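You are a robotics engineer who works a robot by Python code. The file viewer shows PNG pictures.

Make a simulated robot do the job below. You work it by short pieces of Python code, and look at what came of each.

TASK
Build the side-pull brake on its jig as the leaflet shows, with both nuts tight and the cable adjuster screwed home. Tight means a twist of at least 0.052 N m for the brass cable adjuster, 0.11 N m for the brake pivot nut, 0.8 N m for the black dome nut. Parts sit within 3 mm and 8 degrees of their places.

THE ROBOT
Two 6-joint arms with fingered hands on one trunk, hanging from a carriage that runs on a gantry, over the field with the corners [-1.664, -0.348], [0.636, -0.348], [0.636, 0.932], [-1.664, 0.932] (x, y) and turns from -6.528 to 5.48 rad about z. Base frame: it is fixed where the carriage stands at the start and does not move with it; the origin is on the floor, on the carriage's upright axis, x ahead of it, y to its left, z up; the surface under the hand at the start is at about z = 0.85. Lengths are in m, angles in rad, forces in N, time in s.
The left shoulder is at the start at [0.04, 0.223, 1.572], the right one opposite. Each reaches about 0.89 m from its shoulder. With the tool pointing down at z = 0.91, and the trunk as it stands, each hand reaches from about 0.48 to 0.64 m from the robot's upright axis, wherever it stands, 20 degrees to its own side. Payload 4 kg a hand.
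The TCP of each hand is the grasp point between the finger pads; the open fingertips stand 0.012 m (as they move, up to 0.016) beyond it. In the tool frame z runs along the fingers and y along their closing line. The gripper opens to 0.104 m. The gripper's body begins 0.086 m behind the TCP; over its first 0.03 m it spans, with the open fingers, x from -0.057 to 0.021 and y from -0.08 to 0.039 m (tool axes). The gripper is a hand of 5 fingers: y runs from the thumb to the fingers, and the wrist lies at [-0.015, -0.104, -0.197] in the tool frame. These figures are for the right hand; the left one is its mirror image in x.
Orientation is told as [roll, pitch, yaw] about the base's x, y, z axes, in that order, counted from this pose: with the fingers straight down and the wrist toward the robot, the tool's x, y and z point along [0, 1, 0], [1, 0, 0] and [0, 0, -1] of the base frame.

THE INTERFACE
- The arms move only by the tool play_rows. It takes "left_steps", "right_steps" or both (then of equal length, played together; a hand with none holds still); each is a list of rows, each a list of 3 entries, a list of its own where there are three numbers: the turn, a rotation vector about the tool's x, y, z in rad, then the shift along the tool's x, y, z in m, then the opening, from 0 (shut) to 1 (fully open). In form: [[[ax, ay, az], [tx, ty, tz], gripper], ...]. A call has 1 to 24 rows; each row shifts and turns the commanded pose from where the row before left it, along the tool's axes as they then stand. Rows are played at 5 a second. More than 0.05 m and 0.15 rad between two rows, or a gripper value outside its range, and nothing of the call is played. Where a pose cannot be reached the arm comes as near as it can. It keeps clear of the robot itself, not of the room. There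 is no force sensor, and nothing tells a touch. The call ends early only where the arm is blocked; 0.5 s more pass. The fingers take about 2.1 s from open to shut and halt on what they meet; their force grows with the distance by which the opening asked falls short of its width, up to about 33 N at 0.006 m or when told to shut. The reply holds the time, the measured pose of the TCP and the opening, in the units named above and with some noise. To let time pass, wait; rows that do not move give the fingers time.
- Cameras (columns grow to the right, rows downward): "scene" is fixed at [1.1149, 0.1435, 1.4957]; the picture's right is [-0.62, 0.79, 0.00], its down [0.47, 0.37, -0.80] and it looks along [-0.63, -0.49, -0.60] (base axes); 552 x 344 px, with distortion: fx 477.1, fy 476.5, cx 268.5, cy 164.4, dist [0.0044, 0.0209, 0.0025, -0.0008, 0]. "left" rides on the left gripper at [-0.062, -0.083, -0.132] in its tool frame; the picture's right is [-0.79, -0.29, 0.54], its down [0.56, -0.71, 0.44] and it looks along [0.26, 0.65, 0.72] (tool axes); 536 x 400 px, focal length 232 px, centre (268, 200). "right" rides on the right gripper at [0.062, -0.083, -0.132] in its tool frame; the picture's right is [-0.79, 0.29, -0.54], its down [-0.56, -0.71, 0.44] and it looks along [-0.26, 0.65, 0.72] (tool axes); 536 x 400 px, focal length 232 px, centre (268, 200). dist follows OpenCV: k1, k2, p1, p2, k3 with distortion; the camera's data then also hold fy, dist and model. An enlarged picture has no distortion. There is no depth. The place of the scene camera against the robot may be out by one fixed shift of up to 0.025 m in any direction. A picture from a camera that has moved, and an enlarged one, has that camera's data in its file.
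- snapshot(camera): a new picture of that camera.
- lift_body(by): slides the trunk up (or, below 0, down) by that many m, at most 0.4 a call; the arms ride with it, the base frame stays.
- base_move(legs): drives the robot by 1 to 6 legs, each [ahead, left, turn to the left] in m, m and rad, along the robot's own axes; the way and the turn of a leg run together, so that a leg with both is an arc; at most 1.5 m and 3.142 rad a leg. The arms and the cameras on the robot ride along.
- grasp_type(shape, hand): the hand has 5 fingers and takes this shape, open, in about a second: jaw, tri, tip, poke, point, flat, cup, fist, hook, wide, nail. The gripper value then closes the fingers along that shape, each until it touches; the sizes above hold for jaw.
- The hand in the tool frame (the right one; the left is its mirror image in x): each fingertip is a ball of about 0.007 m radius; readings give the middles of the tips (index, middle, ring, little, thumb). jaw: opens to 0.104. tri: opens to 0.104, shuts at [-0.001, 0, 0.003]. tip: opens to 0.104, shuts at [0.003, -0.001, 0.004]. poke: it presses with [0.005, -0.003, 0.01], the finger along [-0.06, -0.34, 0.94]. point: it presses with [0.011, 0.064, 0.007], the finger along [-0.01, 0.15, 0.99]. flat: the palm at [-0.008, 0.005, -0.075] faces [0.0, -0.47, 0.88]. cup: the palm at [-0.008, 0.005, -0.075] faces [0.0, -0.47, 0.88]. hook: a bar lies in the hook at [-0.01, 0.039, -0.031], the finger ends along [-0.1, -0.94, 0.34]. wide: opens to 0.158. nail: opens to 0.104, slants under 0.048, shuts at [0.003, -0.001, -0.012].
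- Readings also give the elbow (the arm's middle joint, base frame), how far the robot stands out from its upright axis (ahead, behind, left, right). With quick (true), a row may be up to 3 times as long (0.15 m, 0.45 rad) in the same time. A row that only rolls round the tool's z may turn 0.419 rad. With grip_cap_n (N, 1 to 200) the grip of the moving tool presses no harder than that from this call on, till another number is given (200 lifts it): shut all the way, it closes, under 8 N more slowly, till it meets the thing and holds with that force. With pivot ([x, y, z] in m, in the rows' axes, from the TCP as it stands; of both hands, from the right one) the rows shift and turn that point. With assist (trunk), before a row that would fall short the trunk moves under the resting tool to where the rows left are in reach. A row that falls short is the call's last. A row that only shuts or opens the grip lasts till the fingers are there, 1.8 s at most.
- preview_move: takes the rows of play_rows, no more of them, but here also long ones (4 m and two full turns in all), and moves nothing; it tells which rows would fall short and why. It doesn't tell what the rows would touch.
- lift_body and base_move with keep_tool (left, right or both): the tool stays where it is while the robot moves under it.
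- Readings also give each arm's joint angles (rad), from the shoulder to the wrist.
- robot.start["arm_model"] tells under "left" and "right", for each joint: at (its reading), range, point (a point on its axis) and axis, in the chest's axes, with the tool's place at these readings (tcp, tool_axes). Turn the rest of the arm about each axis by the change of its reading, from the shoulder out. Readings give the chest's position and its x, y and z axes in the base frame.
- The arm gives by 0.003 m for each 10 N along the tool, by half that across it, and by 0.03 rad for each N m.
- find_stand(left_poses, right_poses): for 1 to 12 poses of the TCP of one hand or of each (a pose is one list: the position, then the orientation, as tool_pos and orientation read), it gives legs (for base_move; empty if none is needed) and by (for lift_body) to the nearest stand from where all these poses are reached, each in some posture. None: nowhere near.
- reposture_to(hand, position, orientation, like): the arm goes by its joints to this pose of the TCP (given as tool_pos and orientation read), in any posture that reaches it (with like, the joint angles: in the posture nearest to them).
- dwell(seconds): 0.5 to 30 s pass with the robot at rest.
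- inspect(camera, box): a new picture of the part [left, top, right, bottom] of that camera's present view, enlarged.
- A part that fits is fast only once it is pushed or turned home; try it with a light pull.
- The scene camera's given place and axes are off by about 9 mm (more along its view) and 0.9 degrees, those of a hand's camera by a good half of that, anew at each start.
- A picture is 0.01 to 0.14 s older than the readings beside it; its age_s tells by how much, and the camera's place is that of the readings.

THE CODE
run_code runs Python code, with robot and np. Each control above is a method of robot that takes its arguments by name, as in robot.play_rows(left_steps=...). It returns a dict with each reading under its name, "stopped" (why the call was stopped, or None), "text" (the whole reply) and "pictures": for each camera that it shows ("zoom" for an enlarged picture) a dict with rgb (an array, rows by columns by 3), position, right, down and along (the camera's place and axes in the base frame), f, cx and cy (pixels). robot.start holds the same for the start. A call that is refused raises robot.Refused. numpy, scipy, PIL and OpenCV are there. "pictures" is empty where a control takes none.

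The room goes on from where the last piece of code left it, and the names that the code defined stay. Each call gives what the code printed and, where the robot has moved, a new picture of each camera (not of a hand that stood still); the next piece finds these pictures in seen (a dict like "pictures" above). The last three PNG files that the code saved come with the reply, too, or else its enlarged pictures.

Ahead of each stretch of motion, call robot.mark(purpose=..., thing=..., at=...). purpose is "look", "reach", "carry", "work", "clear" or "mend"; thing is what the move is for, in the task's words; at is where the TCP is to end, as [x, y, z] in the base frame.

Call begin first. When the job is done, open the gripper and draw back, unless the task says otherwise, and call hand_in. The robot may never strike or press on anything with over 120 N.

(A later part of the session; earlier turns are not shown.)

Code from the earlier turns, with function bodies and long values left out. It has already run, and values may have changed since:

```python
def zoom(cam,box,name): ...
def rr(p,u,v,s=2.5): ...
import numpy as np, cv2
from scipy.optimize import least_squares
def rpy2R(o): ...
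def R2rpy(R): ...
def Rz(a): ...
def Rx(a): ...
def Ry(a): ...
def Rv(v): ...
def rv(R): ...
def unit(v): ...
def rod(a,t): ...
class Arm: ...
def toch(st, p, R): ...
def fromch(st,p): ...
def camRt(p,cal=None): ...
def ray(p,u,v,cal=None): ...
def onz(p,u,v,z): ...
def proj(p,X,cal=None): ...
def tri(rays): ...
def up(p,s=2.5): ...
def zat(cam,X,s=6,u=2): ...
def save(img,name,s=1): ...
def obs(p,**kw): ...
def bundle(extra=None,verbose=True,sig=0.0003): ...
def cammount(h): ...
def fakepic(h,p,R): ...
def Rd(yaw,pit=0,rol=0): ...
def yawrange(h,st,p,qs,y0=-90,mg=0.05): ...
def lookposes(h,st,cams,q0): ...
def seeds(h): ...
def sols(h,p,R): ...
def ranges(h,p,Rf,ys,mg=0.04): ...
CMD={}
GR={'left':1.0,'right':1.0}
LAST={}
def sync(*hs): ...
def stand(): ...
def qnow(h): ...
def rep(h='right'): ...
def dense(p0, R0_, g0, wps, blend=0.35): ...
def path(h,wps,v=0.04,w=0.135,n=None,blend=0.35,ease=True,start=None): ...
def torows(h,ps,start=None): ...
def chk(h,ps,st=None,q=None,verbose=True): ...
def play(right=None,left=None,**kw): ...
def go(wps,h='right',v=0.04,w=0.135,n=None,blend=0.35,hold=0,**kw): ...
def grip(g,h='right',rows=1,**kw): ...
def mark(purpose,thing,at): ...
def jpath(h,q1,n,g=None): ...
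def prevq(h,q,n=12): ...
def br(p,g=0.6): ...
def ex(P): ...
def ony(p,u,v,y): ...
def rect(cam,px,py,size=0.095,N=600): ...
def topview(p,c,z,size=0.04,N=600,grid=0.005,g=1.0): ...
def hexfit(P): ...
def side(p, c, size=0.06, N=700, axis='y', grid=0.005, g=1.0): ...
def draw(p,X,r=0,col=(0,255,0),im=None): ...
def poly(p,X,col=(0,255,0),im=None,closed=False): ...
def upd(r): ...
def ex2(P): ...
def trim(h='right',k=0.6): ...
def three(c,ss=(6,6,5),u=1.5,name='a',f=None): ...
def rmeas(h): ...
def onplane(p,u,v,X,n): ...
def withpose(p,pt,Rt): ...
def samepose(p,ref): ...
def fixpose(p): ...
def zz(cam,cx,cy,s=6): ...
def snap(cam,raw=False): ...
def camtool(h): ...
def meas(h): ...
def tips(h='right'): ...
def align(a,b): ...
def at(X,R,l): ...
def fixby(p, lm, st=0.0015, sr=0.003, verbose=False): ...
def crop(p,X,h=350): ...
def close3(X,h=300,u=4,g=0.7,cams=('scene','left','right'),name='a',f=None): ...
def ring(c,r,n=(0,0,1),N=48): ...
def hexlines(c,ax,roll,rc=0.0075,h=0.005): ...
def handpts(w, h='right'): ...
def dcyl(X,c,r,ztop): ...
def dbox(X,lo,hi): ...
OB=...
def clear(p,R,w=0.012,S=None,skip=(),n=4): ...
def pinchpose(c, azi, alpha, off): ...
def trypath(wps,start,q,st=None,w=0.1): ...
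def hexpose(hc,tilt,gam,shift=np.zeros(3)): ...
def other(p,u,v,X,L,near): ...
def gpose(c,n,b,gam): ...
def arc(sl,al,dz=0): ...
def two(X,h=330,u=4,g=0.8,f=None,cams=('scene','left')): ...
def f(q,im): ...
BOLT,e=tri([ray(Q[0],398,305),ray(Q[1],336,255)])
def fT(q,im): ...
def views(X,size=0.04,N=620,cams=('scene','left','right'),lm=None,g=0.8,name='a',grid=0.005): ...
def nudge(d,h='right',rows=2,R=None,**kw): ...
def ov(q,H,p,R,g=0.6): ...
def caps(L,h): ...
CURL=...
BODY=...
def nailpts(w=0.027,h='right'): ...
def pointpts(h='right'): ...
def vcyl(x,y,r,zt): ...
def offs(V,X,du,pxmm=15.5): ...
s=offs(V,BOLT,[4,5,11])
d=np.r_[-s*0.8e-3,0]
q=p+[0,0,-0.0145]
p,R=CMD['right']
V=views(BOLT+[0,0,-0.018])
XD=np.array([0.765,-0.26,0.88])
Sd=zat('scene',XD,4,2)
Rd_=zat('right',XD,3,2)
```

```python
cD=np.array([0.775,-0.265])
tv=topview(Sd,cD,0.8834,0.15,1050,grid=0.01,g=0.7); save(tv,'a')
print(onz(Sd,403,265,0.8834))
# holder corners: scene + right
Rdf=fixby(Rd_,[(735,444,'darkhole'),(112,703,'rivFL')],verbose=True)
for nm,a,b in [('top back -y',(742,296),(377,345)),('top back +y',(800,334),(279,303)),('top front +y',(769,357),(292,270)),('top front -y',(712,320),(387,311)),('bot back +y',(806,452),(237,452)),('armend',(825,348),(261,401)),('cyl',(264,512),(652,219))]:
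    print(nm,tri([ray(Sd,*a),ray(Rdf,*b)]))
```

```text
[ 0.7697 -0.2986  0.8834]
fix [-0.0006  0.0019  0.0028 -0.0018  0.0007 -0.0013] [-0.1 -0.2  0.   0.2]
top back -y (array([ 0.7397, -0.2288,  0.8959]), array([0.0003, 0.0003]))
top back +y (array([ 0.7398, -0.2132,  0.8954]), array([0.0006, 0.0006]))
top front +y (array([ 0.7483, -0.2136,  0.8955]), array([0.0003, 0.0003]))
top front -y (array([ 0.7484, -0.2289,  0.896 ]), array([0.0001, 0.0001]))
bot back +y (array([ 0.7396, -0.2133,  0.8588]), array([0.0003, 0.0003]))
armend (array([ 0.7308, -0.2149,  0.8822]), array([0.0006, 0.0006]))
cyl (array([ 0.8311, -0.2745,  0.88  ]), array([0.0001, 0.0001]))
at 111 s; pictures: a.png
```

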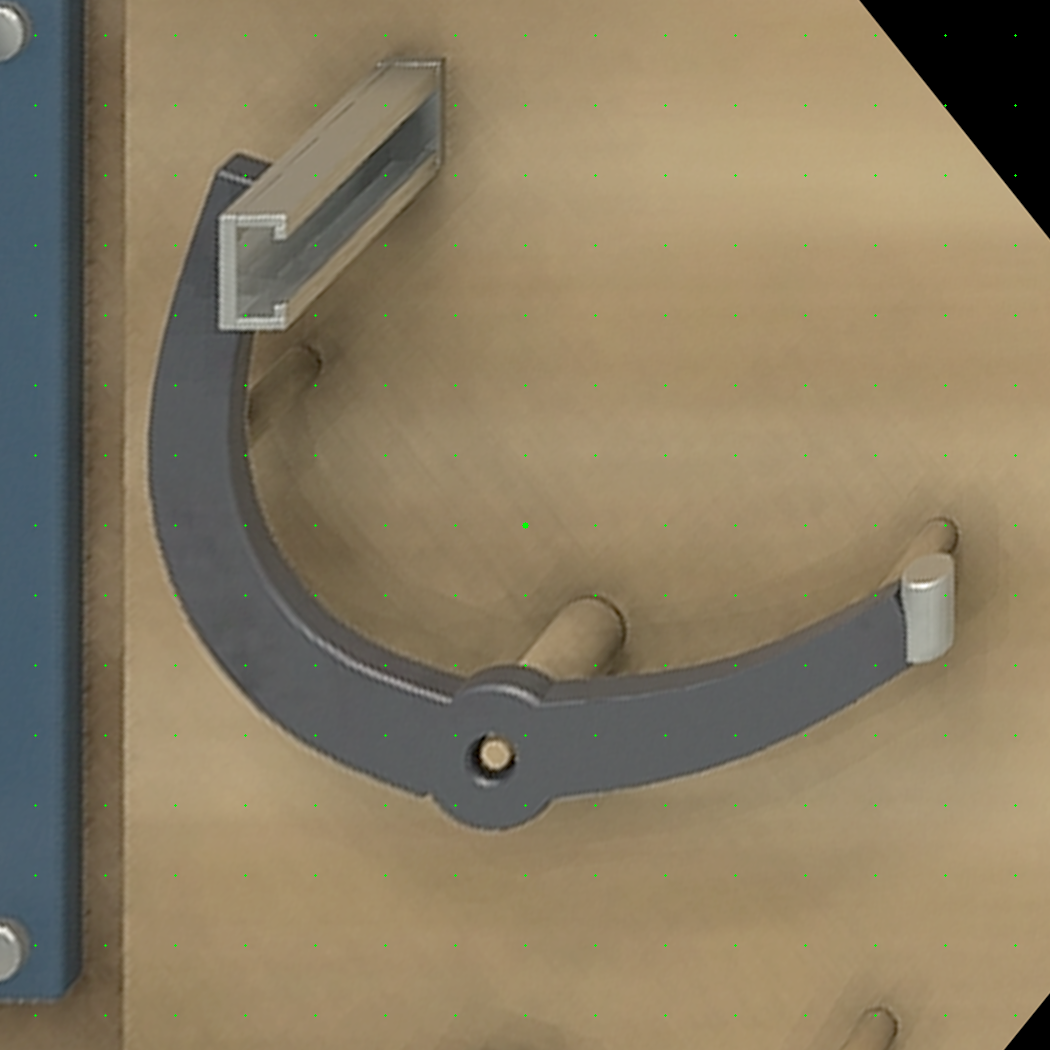

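```python
OFFR=np.array([-0.0009,0.0013,0])
def tripts(w=0.029,h='right'):
    w=w*1000; k=np.clip(w/60,0,1); L=[]
    for x0,x1,m,l in ((6+w*.05,11,(11,30,-83),(18,26)),(-10,-10,(-10,34,-83),(19,29))):
        P0=np.array([x0,7+w*.49,4]); P1=P0+l[0]*unit([0.03,0.62-0.3*k,-0.80]); P2=P1+l[1]*unit([0.03,0.48-0.35*k,-0.88])
        L+=[(P0,P1,6.8,7.5,4),(P1,P2,7.5,9,4),(P2,m,9,10,5)]
    T0=np.array([0,-8-w*.5,3]); T1=T0+19*unit([0,-0.33+0.4*k,-0.95]); T2=T1+33*unit([0,-0.28+0.4*k,-0.97])
    L+=[(T0,T1,7.5,9,4),(T1,T2,9,12,4),(T2,(5,-35,-100),12,18,4)]
    return caps(L+CURL[3:]+BODY,h)
GD=np.array([0.7383,-0.2832,0.8809]); TO=np.array([-0.001,-0.0005,0.0035])
R1=Rd(43); p1=at(GD,R1,TO)-OFFR
print(p1,clear(p1,R1,S=tripts(0.032),n=5))
HD=np.array([0.7700,-0.2983,0.8834]); dD=np.r_[BOLT[:2]+[0.0002,0],0.9087]-HD
print(clear(p1+dD,R1,S=tripts(0.013),n=5),clear(p1+dD,R1,S=tripts(0.025),n=5))
wps=[(np.array([0.66,-0.30,0.965]),Rd(5),0.6),(p1+[-0.005,0,0.05],Rd(40),0.32),(p1+[0,0,0.012],R1,0.30)]
ps=path('right',wps); print(len(ps)); chk('right',ps)
print([clear(a,b,S=tripts(g*0.104),n=1)[0][:2] for a,b,g in ps])
Sj=zat('scene',np.array([0.6,-0.235,0.885]),6,2); Rj=zat('right',np.array([0.6,-0.235,0.885]),3,2)
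save(topview(Sj,np.array([0.605,-0.235]),0.8895,0.09,900,grid=0.01,g=0.7),'a'); save(br(Rj,0.7),'b')
```

```text
[ 0.7389 -0.2834  0.8844] [(-26.4, 'dark', 0), (16.3, 'boards', 0), (23.6, 'table', 0), (33.0, 'base', 26), (39.8, 'silver', 29)]
[(8.7, 'postR', 13), (9.0, 'boss', 13), (10.5, 'pinD', 0), (10.9, 'bolt', 45), (16.2, 'plate', 0)] [(9.8, 'boss', 13), (10.9, 'bolt', 45), (11.8, 'postR', 26), (12.2, 'pinD', 0), (16.2, 'plate', 0)]
11
right rows 11 maxerr 0.0000 margin 0.55 maxdq 0.18 min|q6| 0.91 qend [ 0.3   0.37  1.19  0.94 -1.21 -1.16]
[(11.7, 'bolt'), (14.8, 'bolt'), (20.7, 'bolt'), (26.4, 'bolt'), (33.7, 'bolt'), (36.8, 'pinA'), (36.4, 'dark'), (30.3, 'dark'), (22.4, 'dark'), (-3.7, 'dark'), (-14.4, 'dark')]
at 111 s; pictures: a.png, b.png
```

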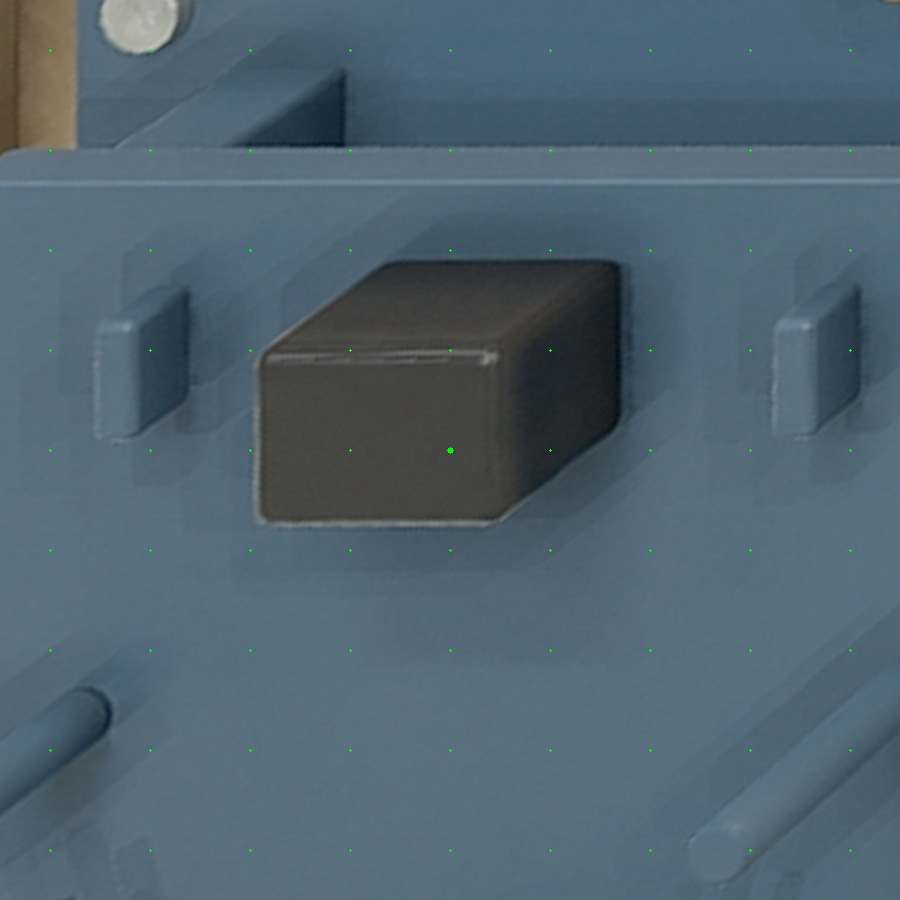

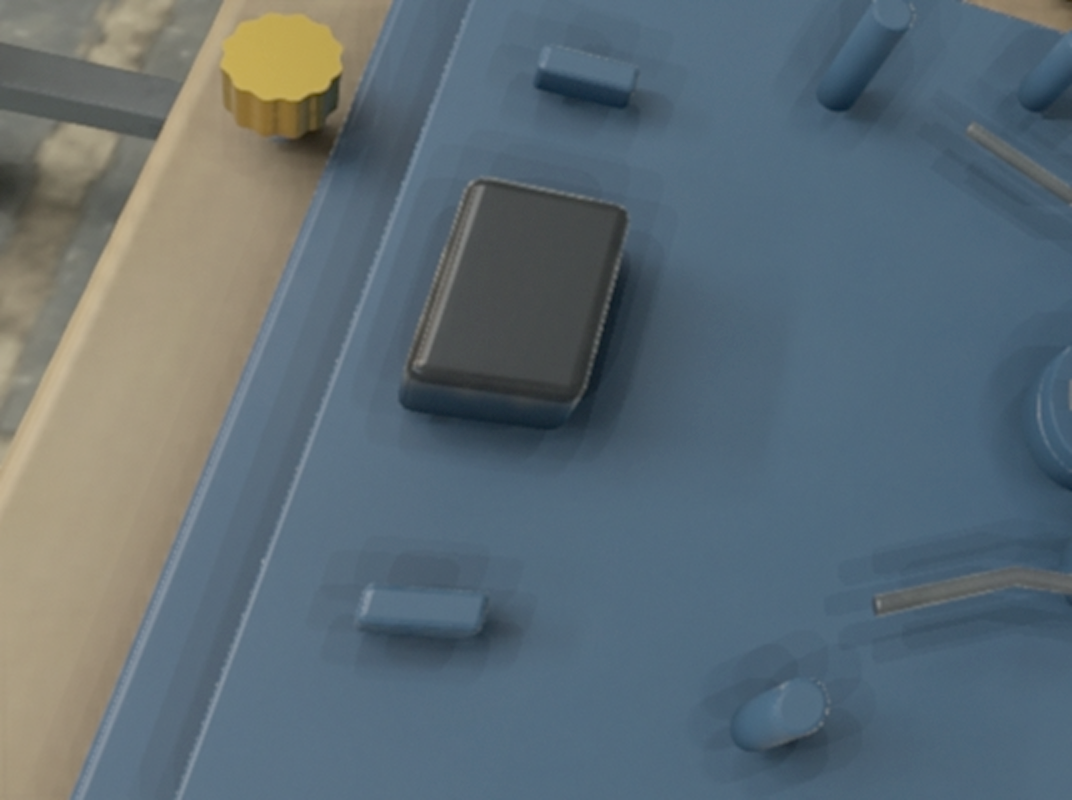

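```python
def boxf(lo,hi):
    lo=np.array(lo);hi=np.array(hi)
    def f(X):
        d=np.maximum(lo-X,X-hi); return np.linalg.norm(np.maximum(d,0),axis=1)+np.minimum(d.max(1),0)
    return f
OB['stopR']=boxf([0.5695,-0.2337,0.88],[0.5737,-0.222,0.8895]); OB['stopL']=boxf([0.6374,-0.2337,0.88],[0.6415,-0.222,0.8895])
mark('reach','dark brake arm',p1)
r=upd(robot.grasp_type(shape='tri',hand='right')); GR['right']=1.0
print(LAST['right_fingertips'])
wps=[(np.array([0.66,-0.30,0.965]),Rd(5),0.6),(p1+[-0.005,0,0.05],Rd(40),0.32),(p1+[0,0,0.010],R1,0.30)]
r=go(wps,hold=1,grip_cap_n=12)
print(LAST['right_fingertips'])
P=three(GD+[0,0,0.006],ss=(6,6,3),u=2)
```

```text
[[0.011, 0.0548, 0.0039], [-0.0097, 0.0542, 0.0041], [-0.0266, -0.0071, -0.0563], [-0.0417, -0.0104, -0.0616], [-0.0002, -0.0586, 0.0026]]
right t=115.4 pos [ 0.738  -0.2846  0.8942] rpy [-0.2 -0.1 43. ] w 0.0312 err mm [-0.9 -1.2 -0.2] deg [-0.02 -0.21 -0.  ] q [ 0.3   0.37  1.18  0.95 -1.2  -1.17] zc 1.4721
[[0.0073, 0.0219, 0.004], [-0.0091, 0.0221, 0.0035], [-0.0264, -0.0073, -0.0554], [-0.0423, -0.011, -0.061], [-0.0004, -0.0228, 0.0021]]
at 115 s; pictures: scene, right, a.png, b.png, c.png
```

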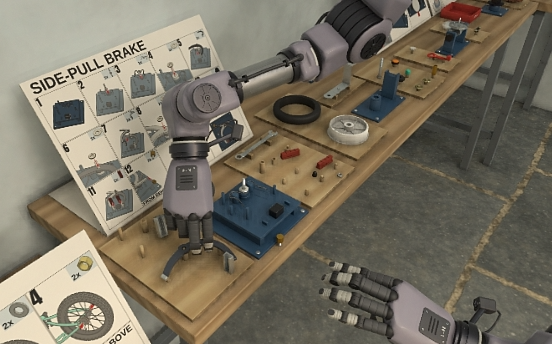

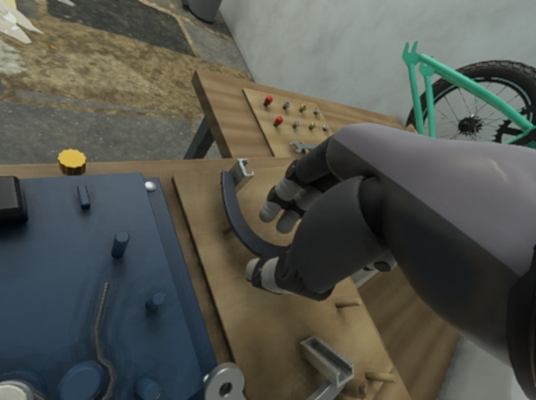

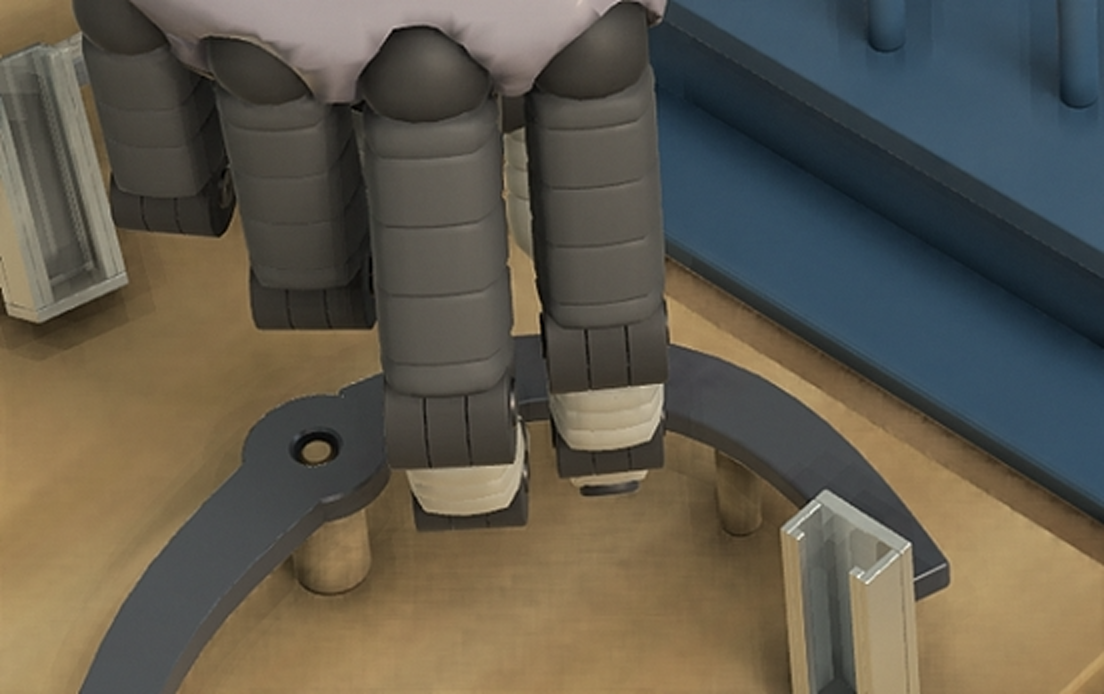

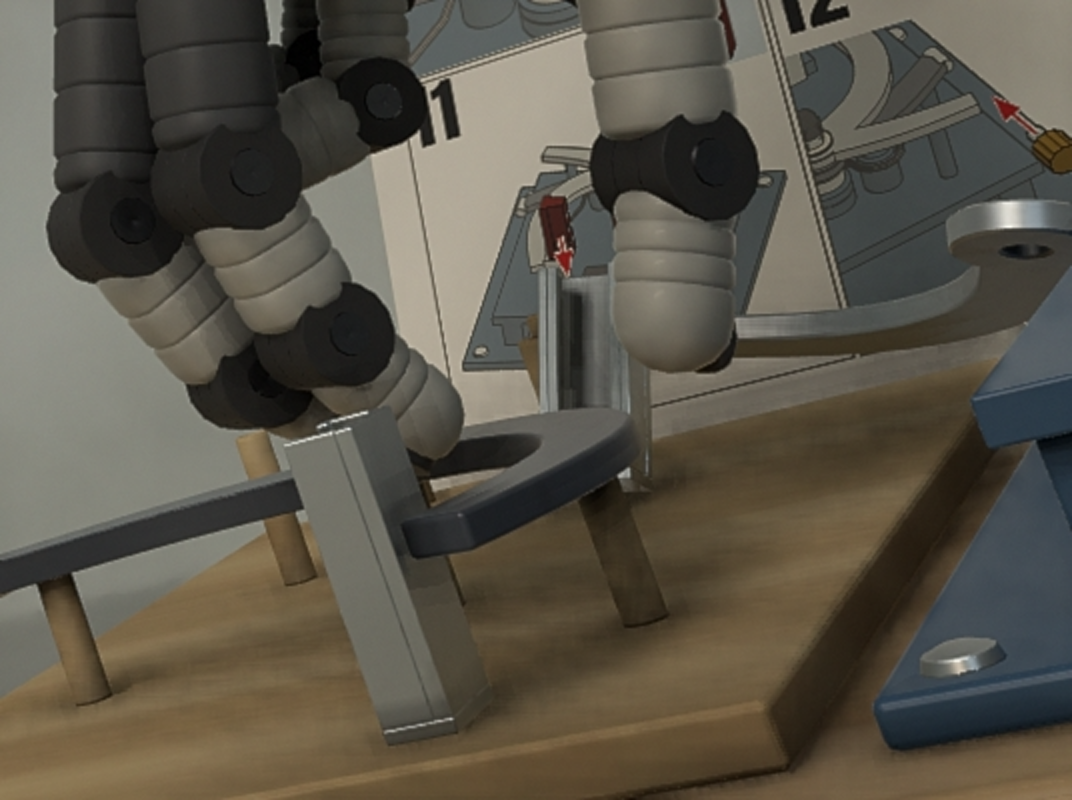

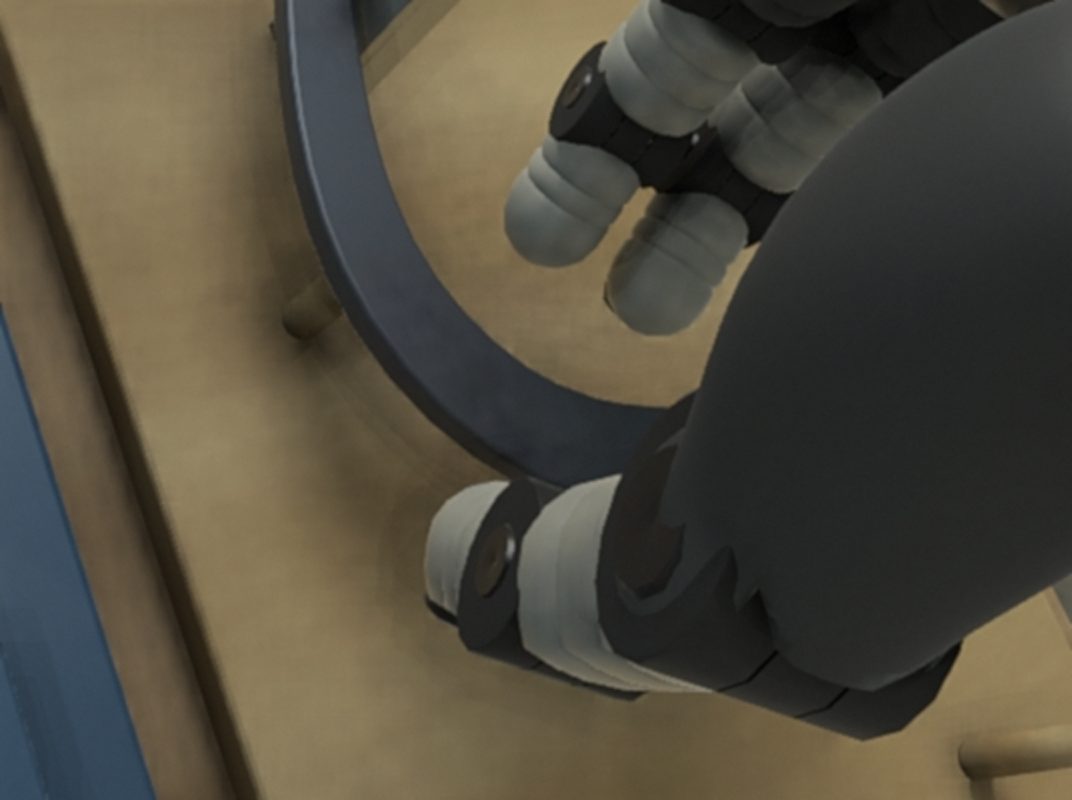

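```python
p,R=meas('right'); ft=np.array(LAST['right_fingertips']); W=p+ft@R.T
for i,uv in ((0,(418,415)),(4,(673,312))):
    print(W[i], ony(P[1],*uv,W[i][1]+0.002))
print('arm top outer edge',ony(P[1],470,516,-0.2149),ony(P[1],472,548,-0.2149))
im=draw(P[2],W[[0,1,4]],0.007); save(im,'a')
```

```text
[ 0.7491 -0.2644  0.8903] [ 0.7481 -0.2624  0.8909]
[ 0.7216 -0.3005  0.8921] [ 0.7199 -0.2985  0.8926]
arm top outer edge [ 0.7292 -0.2149  0.8825] [ 0.7303 -0.2149  0.8788]
at 115 s; pictures: a.png
```

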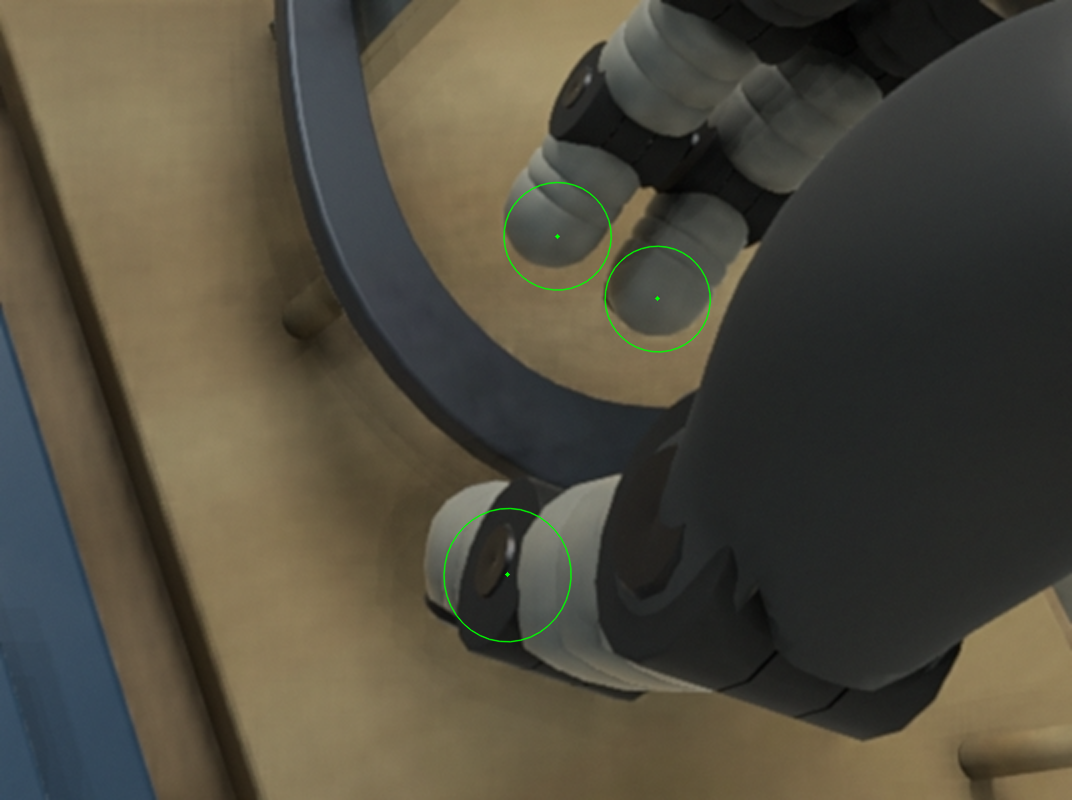

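```python
p,R=CMD['right']; q=p+[0.0008,0.0004,-0.011]
r=play(right=[(p+[0.0008,0.0004,-0.006],R,0.27),(q,R,0.24),(q,R,0.24)])
r=grip(0,rows=3,grip_cap_n=12)
print(LAST['right_fingertips'])
P=three(GD+[0,0,0.003],ss=(6,6,3),u=2)
```

```text
right t=116.5 pos [ 0.7398 -0.2829  0.8838] rpy [-0.2 -0.2 43. ] w 0.0244 err mm [0.1 0.2 0.4] deg [ 0.   -0.23 -0.04] q [ 0.32  0.36  1.12  0.94 -1.18 -1.2 ] zc 1.4721
right t=118.0 pos [ 0.7396 -0.283   0.8838] rpy [-0.1 -0.2 43. ] w 0.0098 err mm [-0.1  0.   0.4] deg [ 0.04 -0.18 -0.04] q [ 0.32  0.36  1.12  0.94 -1.18 -1.2 ] zc 1.4721
[[0.0062, 0.0111, 0.0043], [-0.0104, 0.0123, 0.0045], [-0.0259, -0.0067, -0.0611], [-0.0424, -0.0098, -0.0664], [0.0005, -0.0147, 0.0032]]
at 118 s; pictures: scene, right, a.png, b.png, c.png
```

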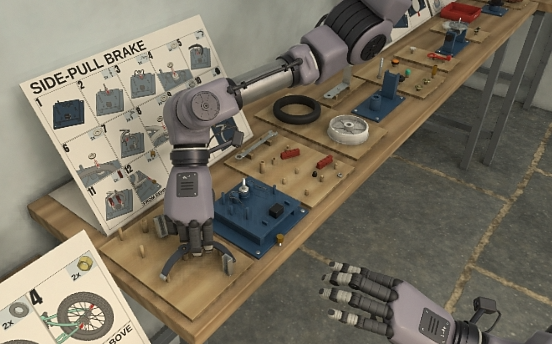

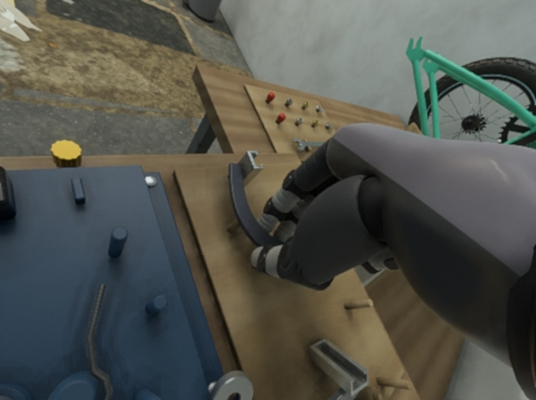

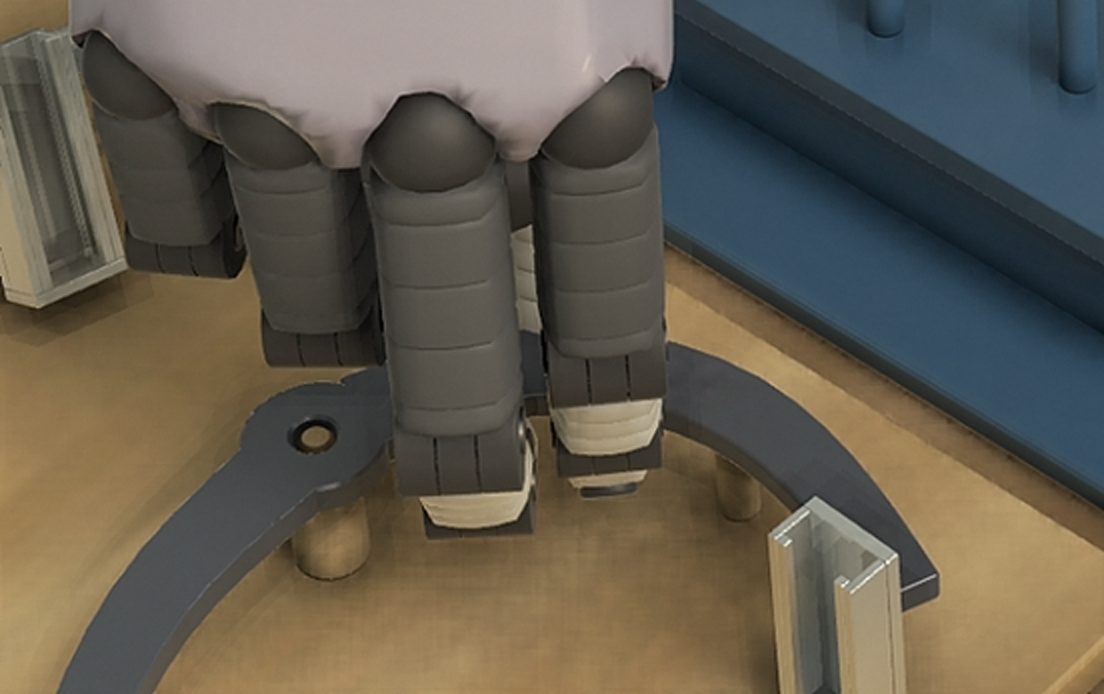

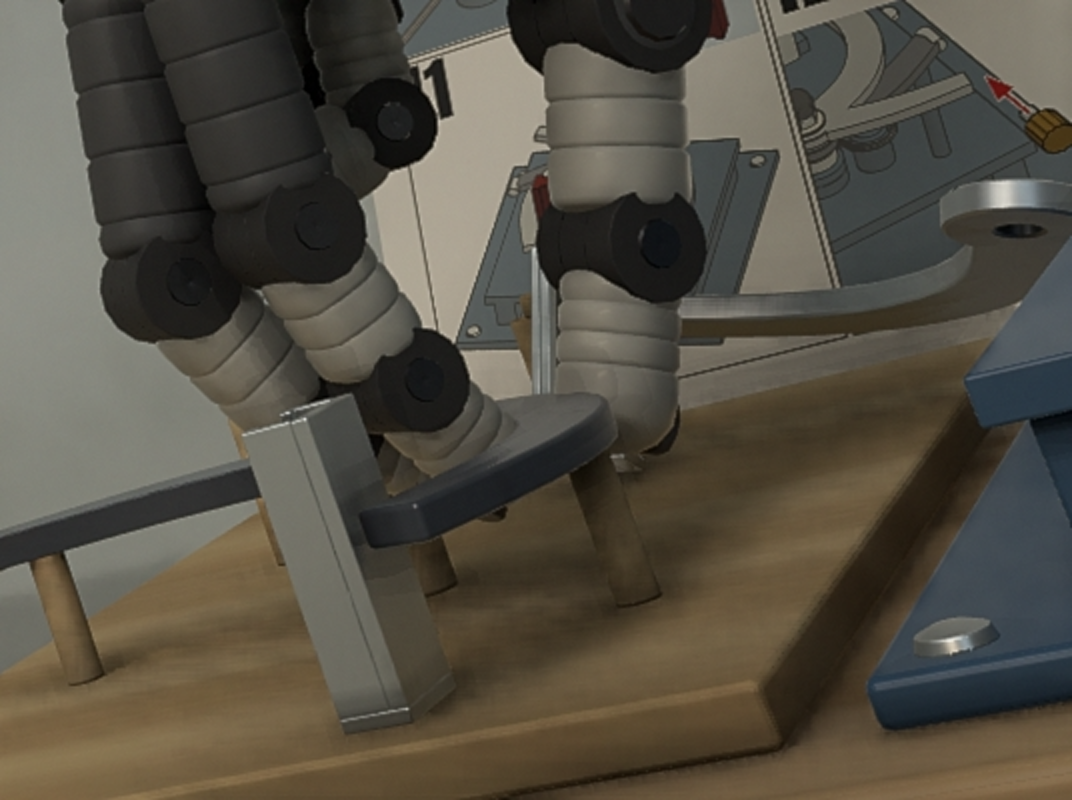

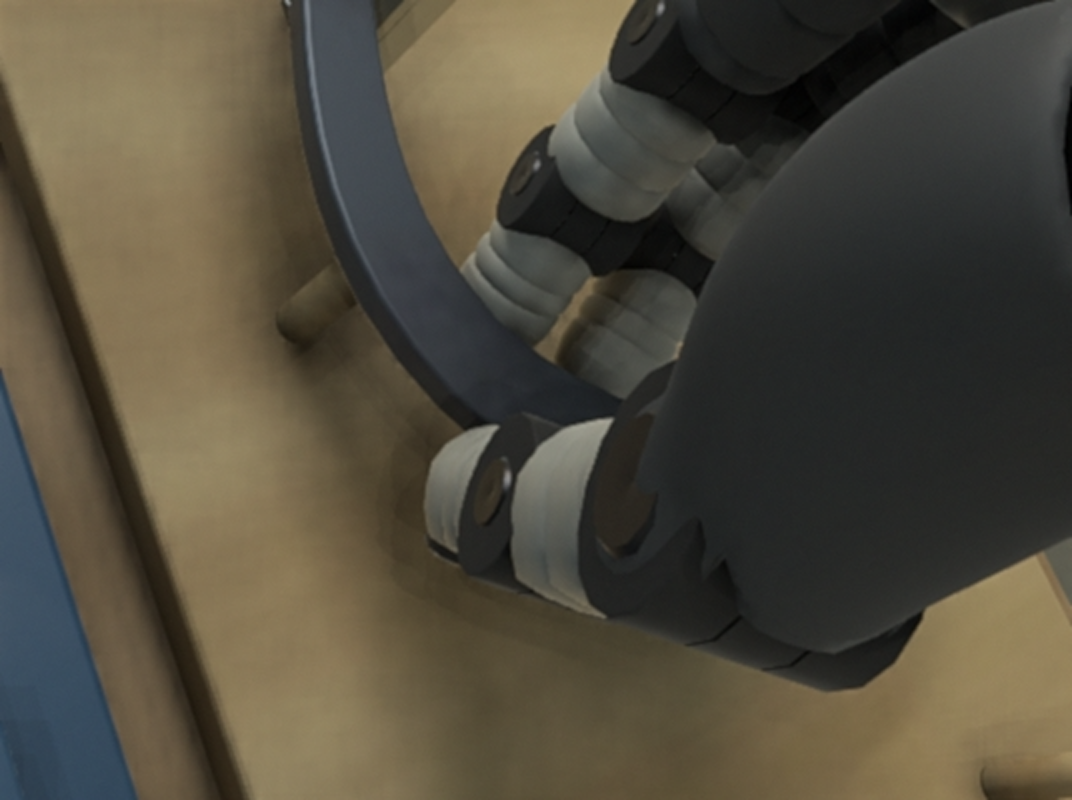

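```python
p,R=CMD['right']; pG=p.copy()
mark('carry','dark brake arm',p+dD)
r=play(right=[(p+[0,0,z],R,0) for z in (0.002,0.007,0.018,0.035,0.05,0.056)])
print(LAST['right_fingertips'])
XD=np.array([0.775,-0.265,0.937])
P=three(XD,ss=(4,4,2),u=2)
```

```text
right t=119.6 pos [ 0.7382 -0.2835  0.9404] rpy [-0.1 -0.1 43. ] w 0.0103 err mm [-1.5 -0.5  1. ] deg [-0.02 -0.14  0.02] q [ 0.26  0.41  1.37  0.94 -1.29 -1.04] zc 1.4721
[[0.0062, 0.0111, 0.0043], [-0.0104, 0.0123, 0.0045], [-0.0263, -0.0046, -0.0657], [-0.043, -0.0069, -0.0709], [-0.0005, -0.0129, 0.0033]]
at 120 s; pictures: scene, right, a.png, b.png, c.png
```

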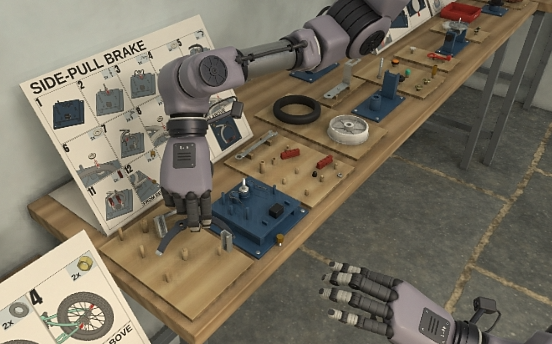

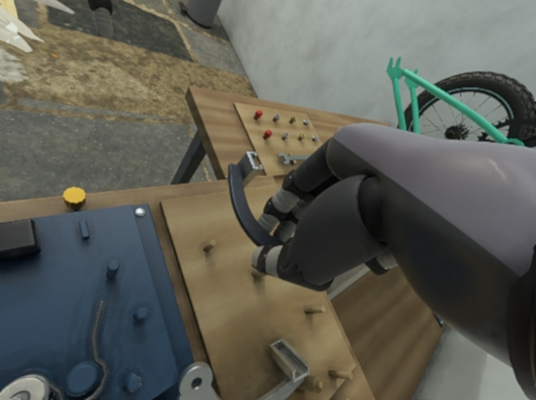

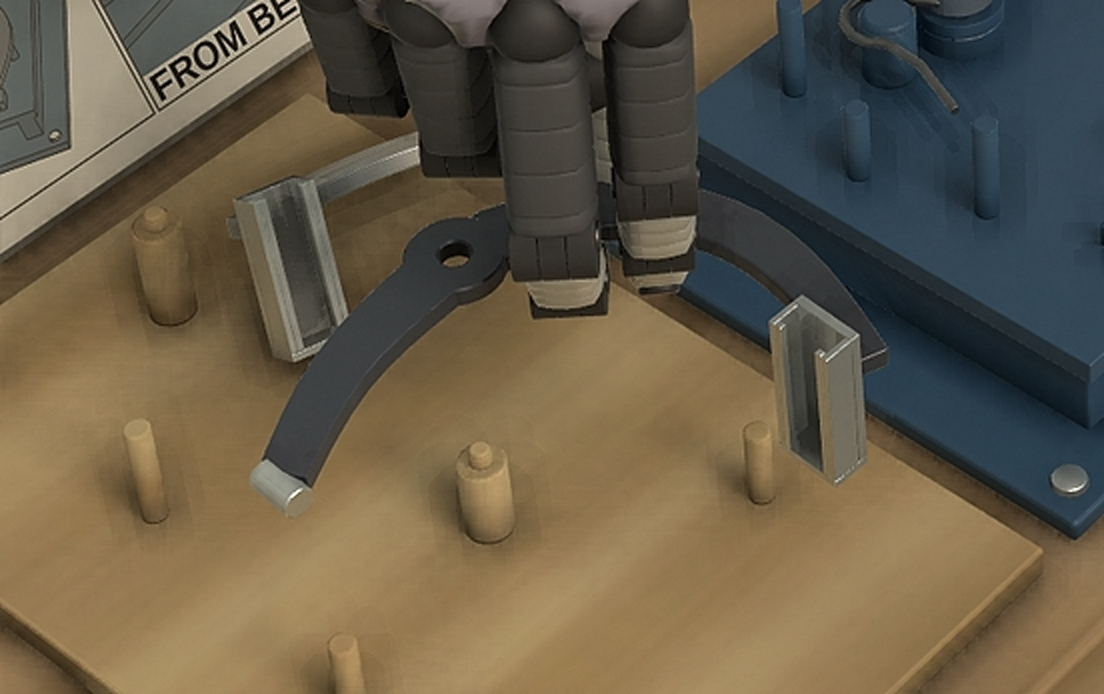

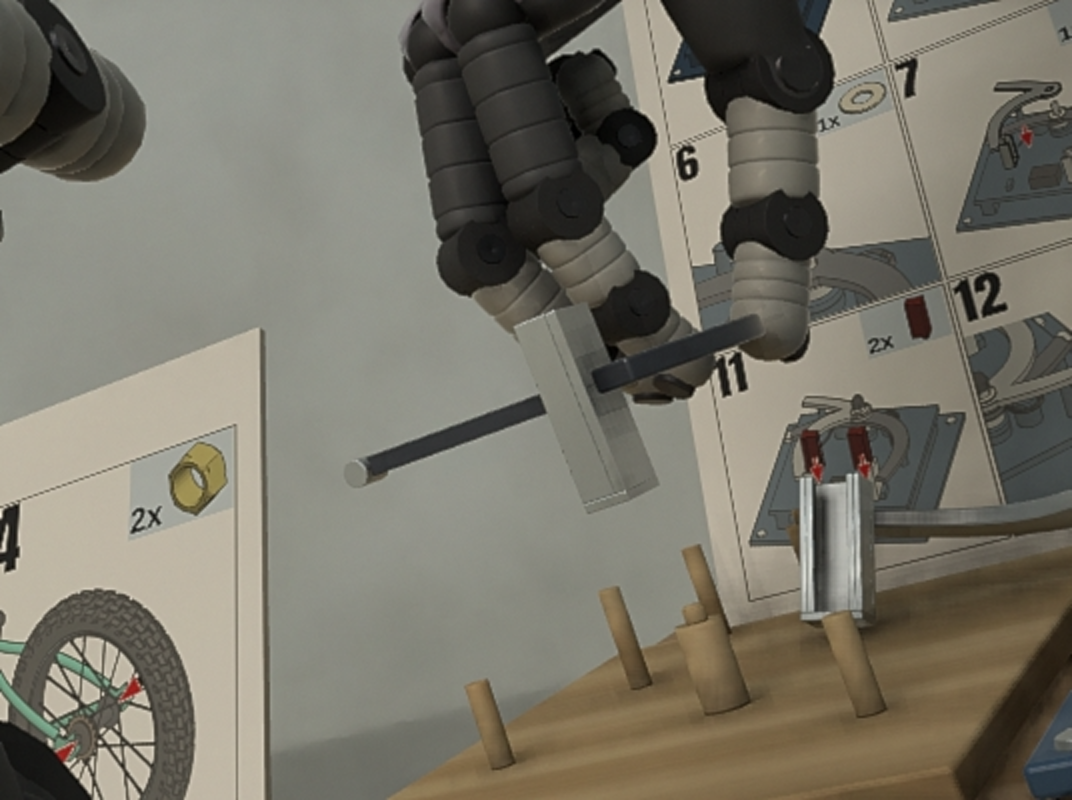

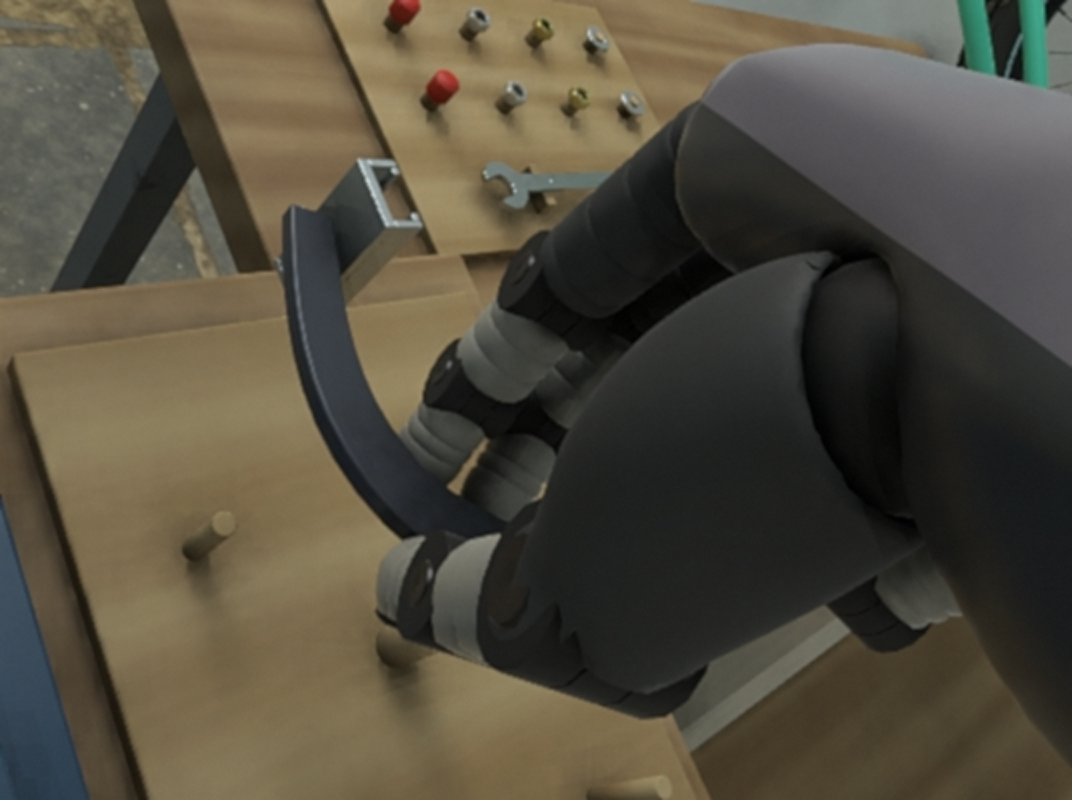

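```python
H0=np.array([0.7699,-0.2984,0.8832])
DM={k:np.array(v)-H0 for k,v in dict(tbm=(0.7397,-0.2289,0.8957),tbp=(0.7397,-0.2133,0.8957),tfp=(0.7484,-0.2133,0.8957),tfm=(0.7484,-0.2289,0.8957),bfp=(0.7484,-0.2133,0.8586),bbp=(0.7397,-0.2133,0.8586),bbm=(0.7397,-0.2289,0.8586),cyl=(0.8311,-0.2745,0.8803),hole=H0).items()}
def rigid(M,obs,x0,R0=np.eye(3)):
    def f(x):
        Rm=Rv(x[3:])@R0; o=[]
        for q,k,uv in obs:
            X=x[:3]+Rm@M[k]; Mc,oc=camRt(q); o+=list((proj(q,X)-uv)*((X-oc)@Mc[:,2])/q['f']*1000)
        return np.array(o)
    s=least_squares(f,np.r_[x0,0,0,0],x_scale=0.001); print('pos',s.x[:3].round(4),'rot deg',np.degrees(s.x[3:]).round(2),'res',s.fun.round(1)); return s.x[:3],Rv(s.x[3:])@R0
obs=[(P[0],k,uv) for k,uv in dict(tbm=(803,295),tbp=(860,334),tfp=(826,358),tfm=(770,321),bfp=(836,487),bbp=(866,462),cyl=(297,501),hole=(453,253)).items()]+[(P[1],k,uv) for k,uv in dict(tfp=(515,327),tbp=(555,315),tbm=(587,304),bfp=(588,512),bbp=(626,500),cyl=(358,473)).items()]
hp,hR=rigid(DM,obs,H0+[0,0,0.056])
```

```text
pos [ 0.7689 -0.2979  0.9388] rot deg [-1.33  1.47 -2.67] res [-0.2 -0.2 -0.3 -0.2  0.2  0.1  0.  -0.4 -0.1 -0.3  0.1 -0.4 -0.1 -0.5  0.8 -0.1 -0.   0.4 -0.2 -0.2 -0.   0.4 -0.4  0.4  0.2  0.2 -0.7  0.6]
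at 120 s; pictures: none, as the robot has not moved
```

```python
p,R=CMD['right']; HL=R.T@(hp-p); RL=R.T@hR
def armpose(c,yaw): 
    Rt=Rz(np.radians(yaw))@RL.T; return np.asarray(c)-Rt@HL,Rt
BX=np.array([0.6056,-0.3057,0])
pa,Ra=armpose(BX+[0,0,0.9356],-1.2)
wps=[(p+[-0.03,0,0.010],R,0),(pa+[0.012,0,0.014],Ra,0),(pa+[0,0,0.006],Ra,0),(pa,Ra,0)]
ps=path('right',wps,v=0.025); print(len(ps), [clear(a,b,S=tripts(0.012),n=1,skip=('dark',))[0][:2] for a,b,_ in ps])
r=go(wps,v=0.025,hold=1)
V=views(BOLT+[0,0,0.003])
P=[zat('scene',BX+[0.005,0.035,0.93],4,2),zat('left',BX+[0.005,0.035,0.93],4,2)]
save(P[0]['rgb'],'b'); save(P[1]['rgb'],'c')
```

```text
9 [(61.6, 'pinB'), (48.7, 'pinB'), (37.9, 'pinB'), (33.5, 'pinC'), (20.8, 'bolt'), (11.7, 'bolt'), (16.4, 'bolt'), (13.7, 'bolt'), (11.5, 'bolt')]
right t=122.2 pos [ 0.5757 -0.2926  0.9365] rpy [ 0.  -2.1 44.5] w 0.0103 err mm [-0.3 -1.1  0.7] deg [ 0.15 -0.01  0.  ] q [-0.33  0.79  1.8   1.31 -0.96 -0.98] zc 1.4721
at 122 s; pictures: scene, right, a.png, b.png, c.png
```

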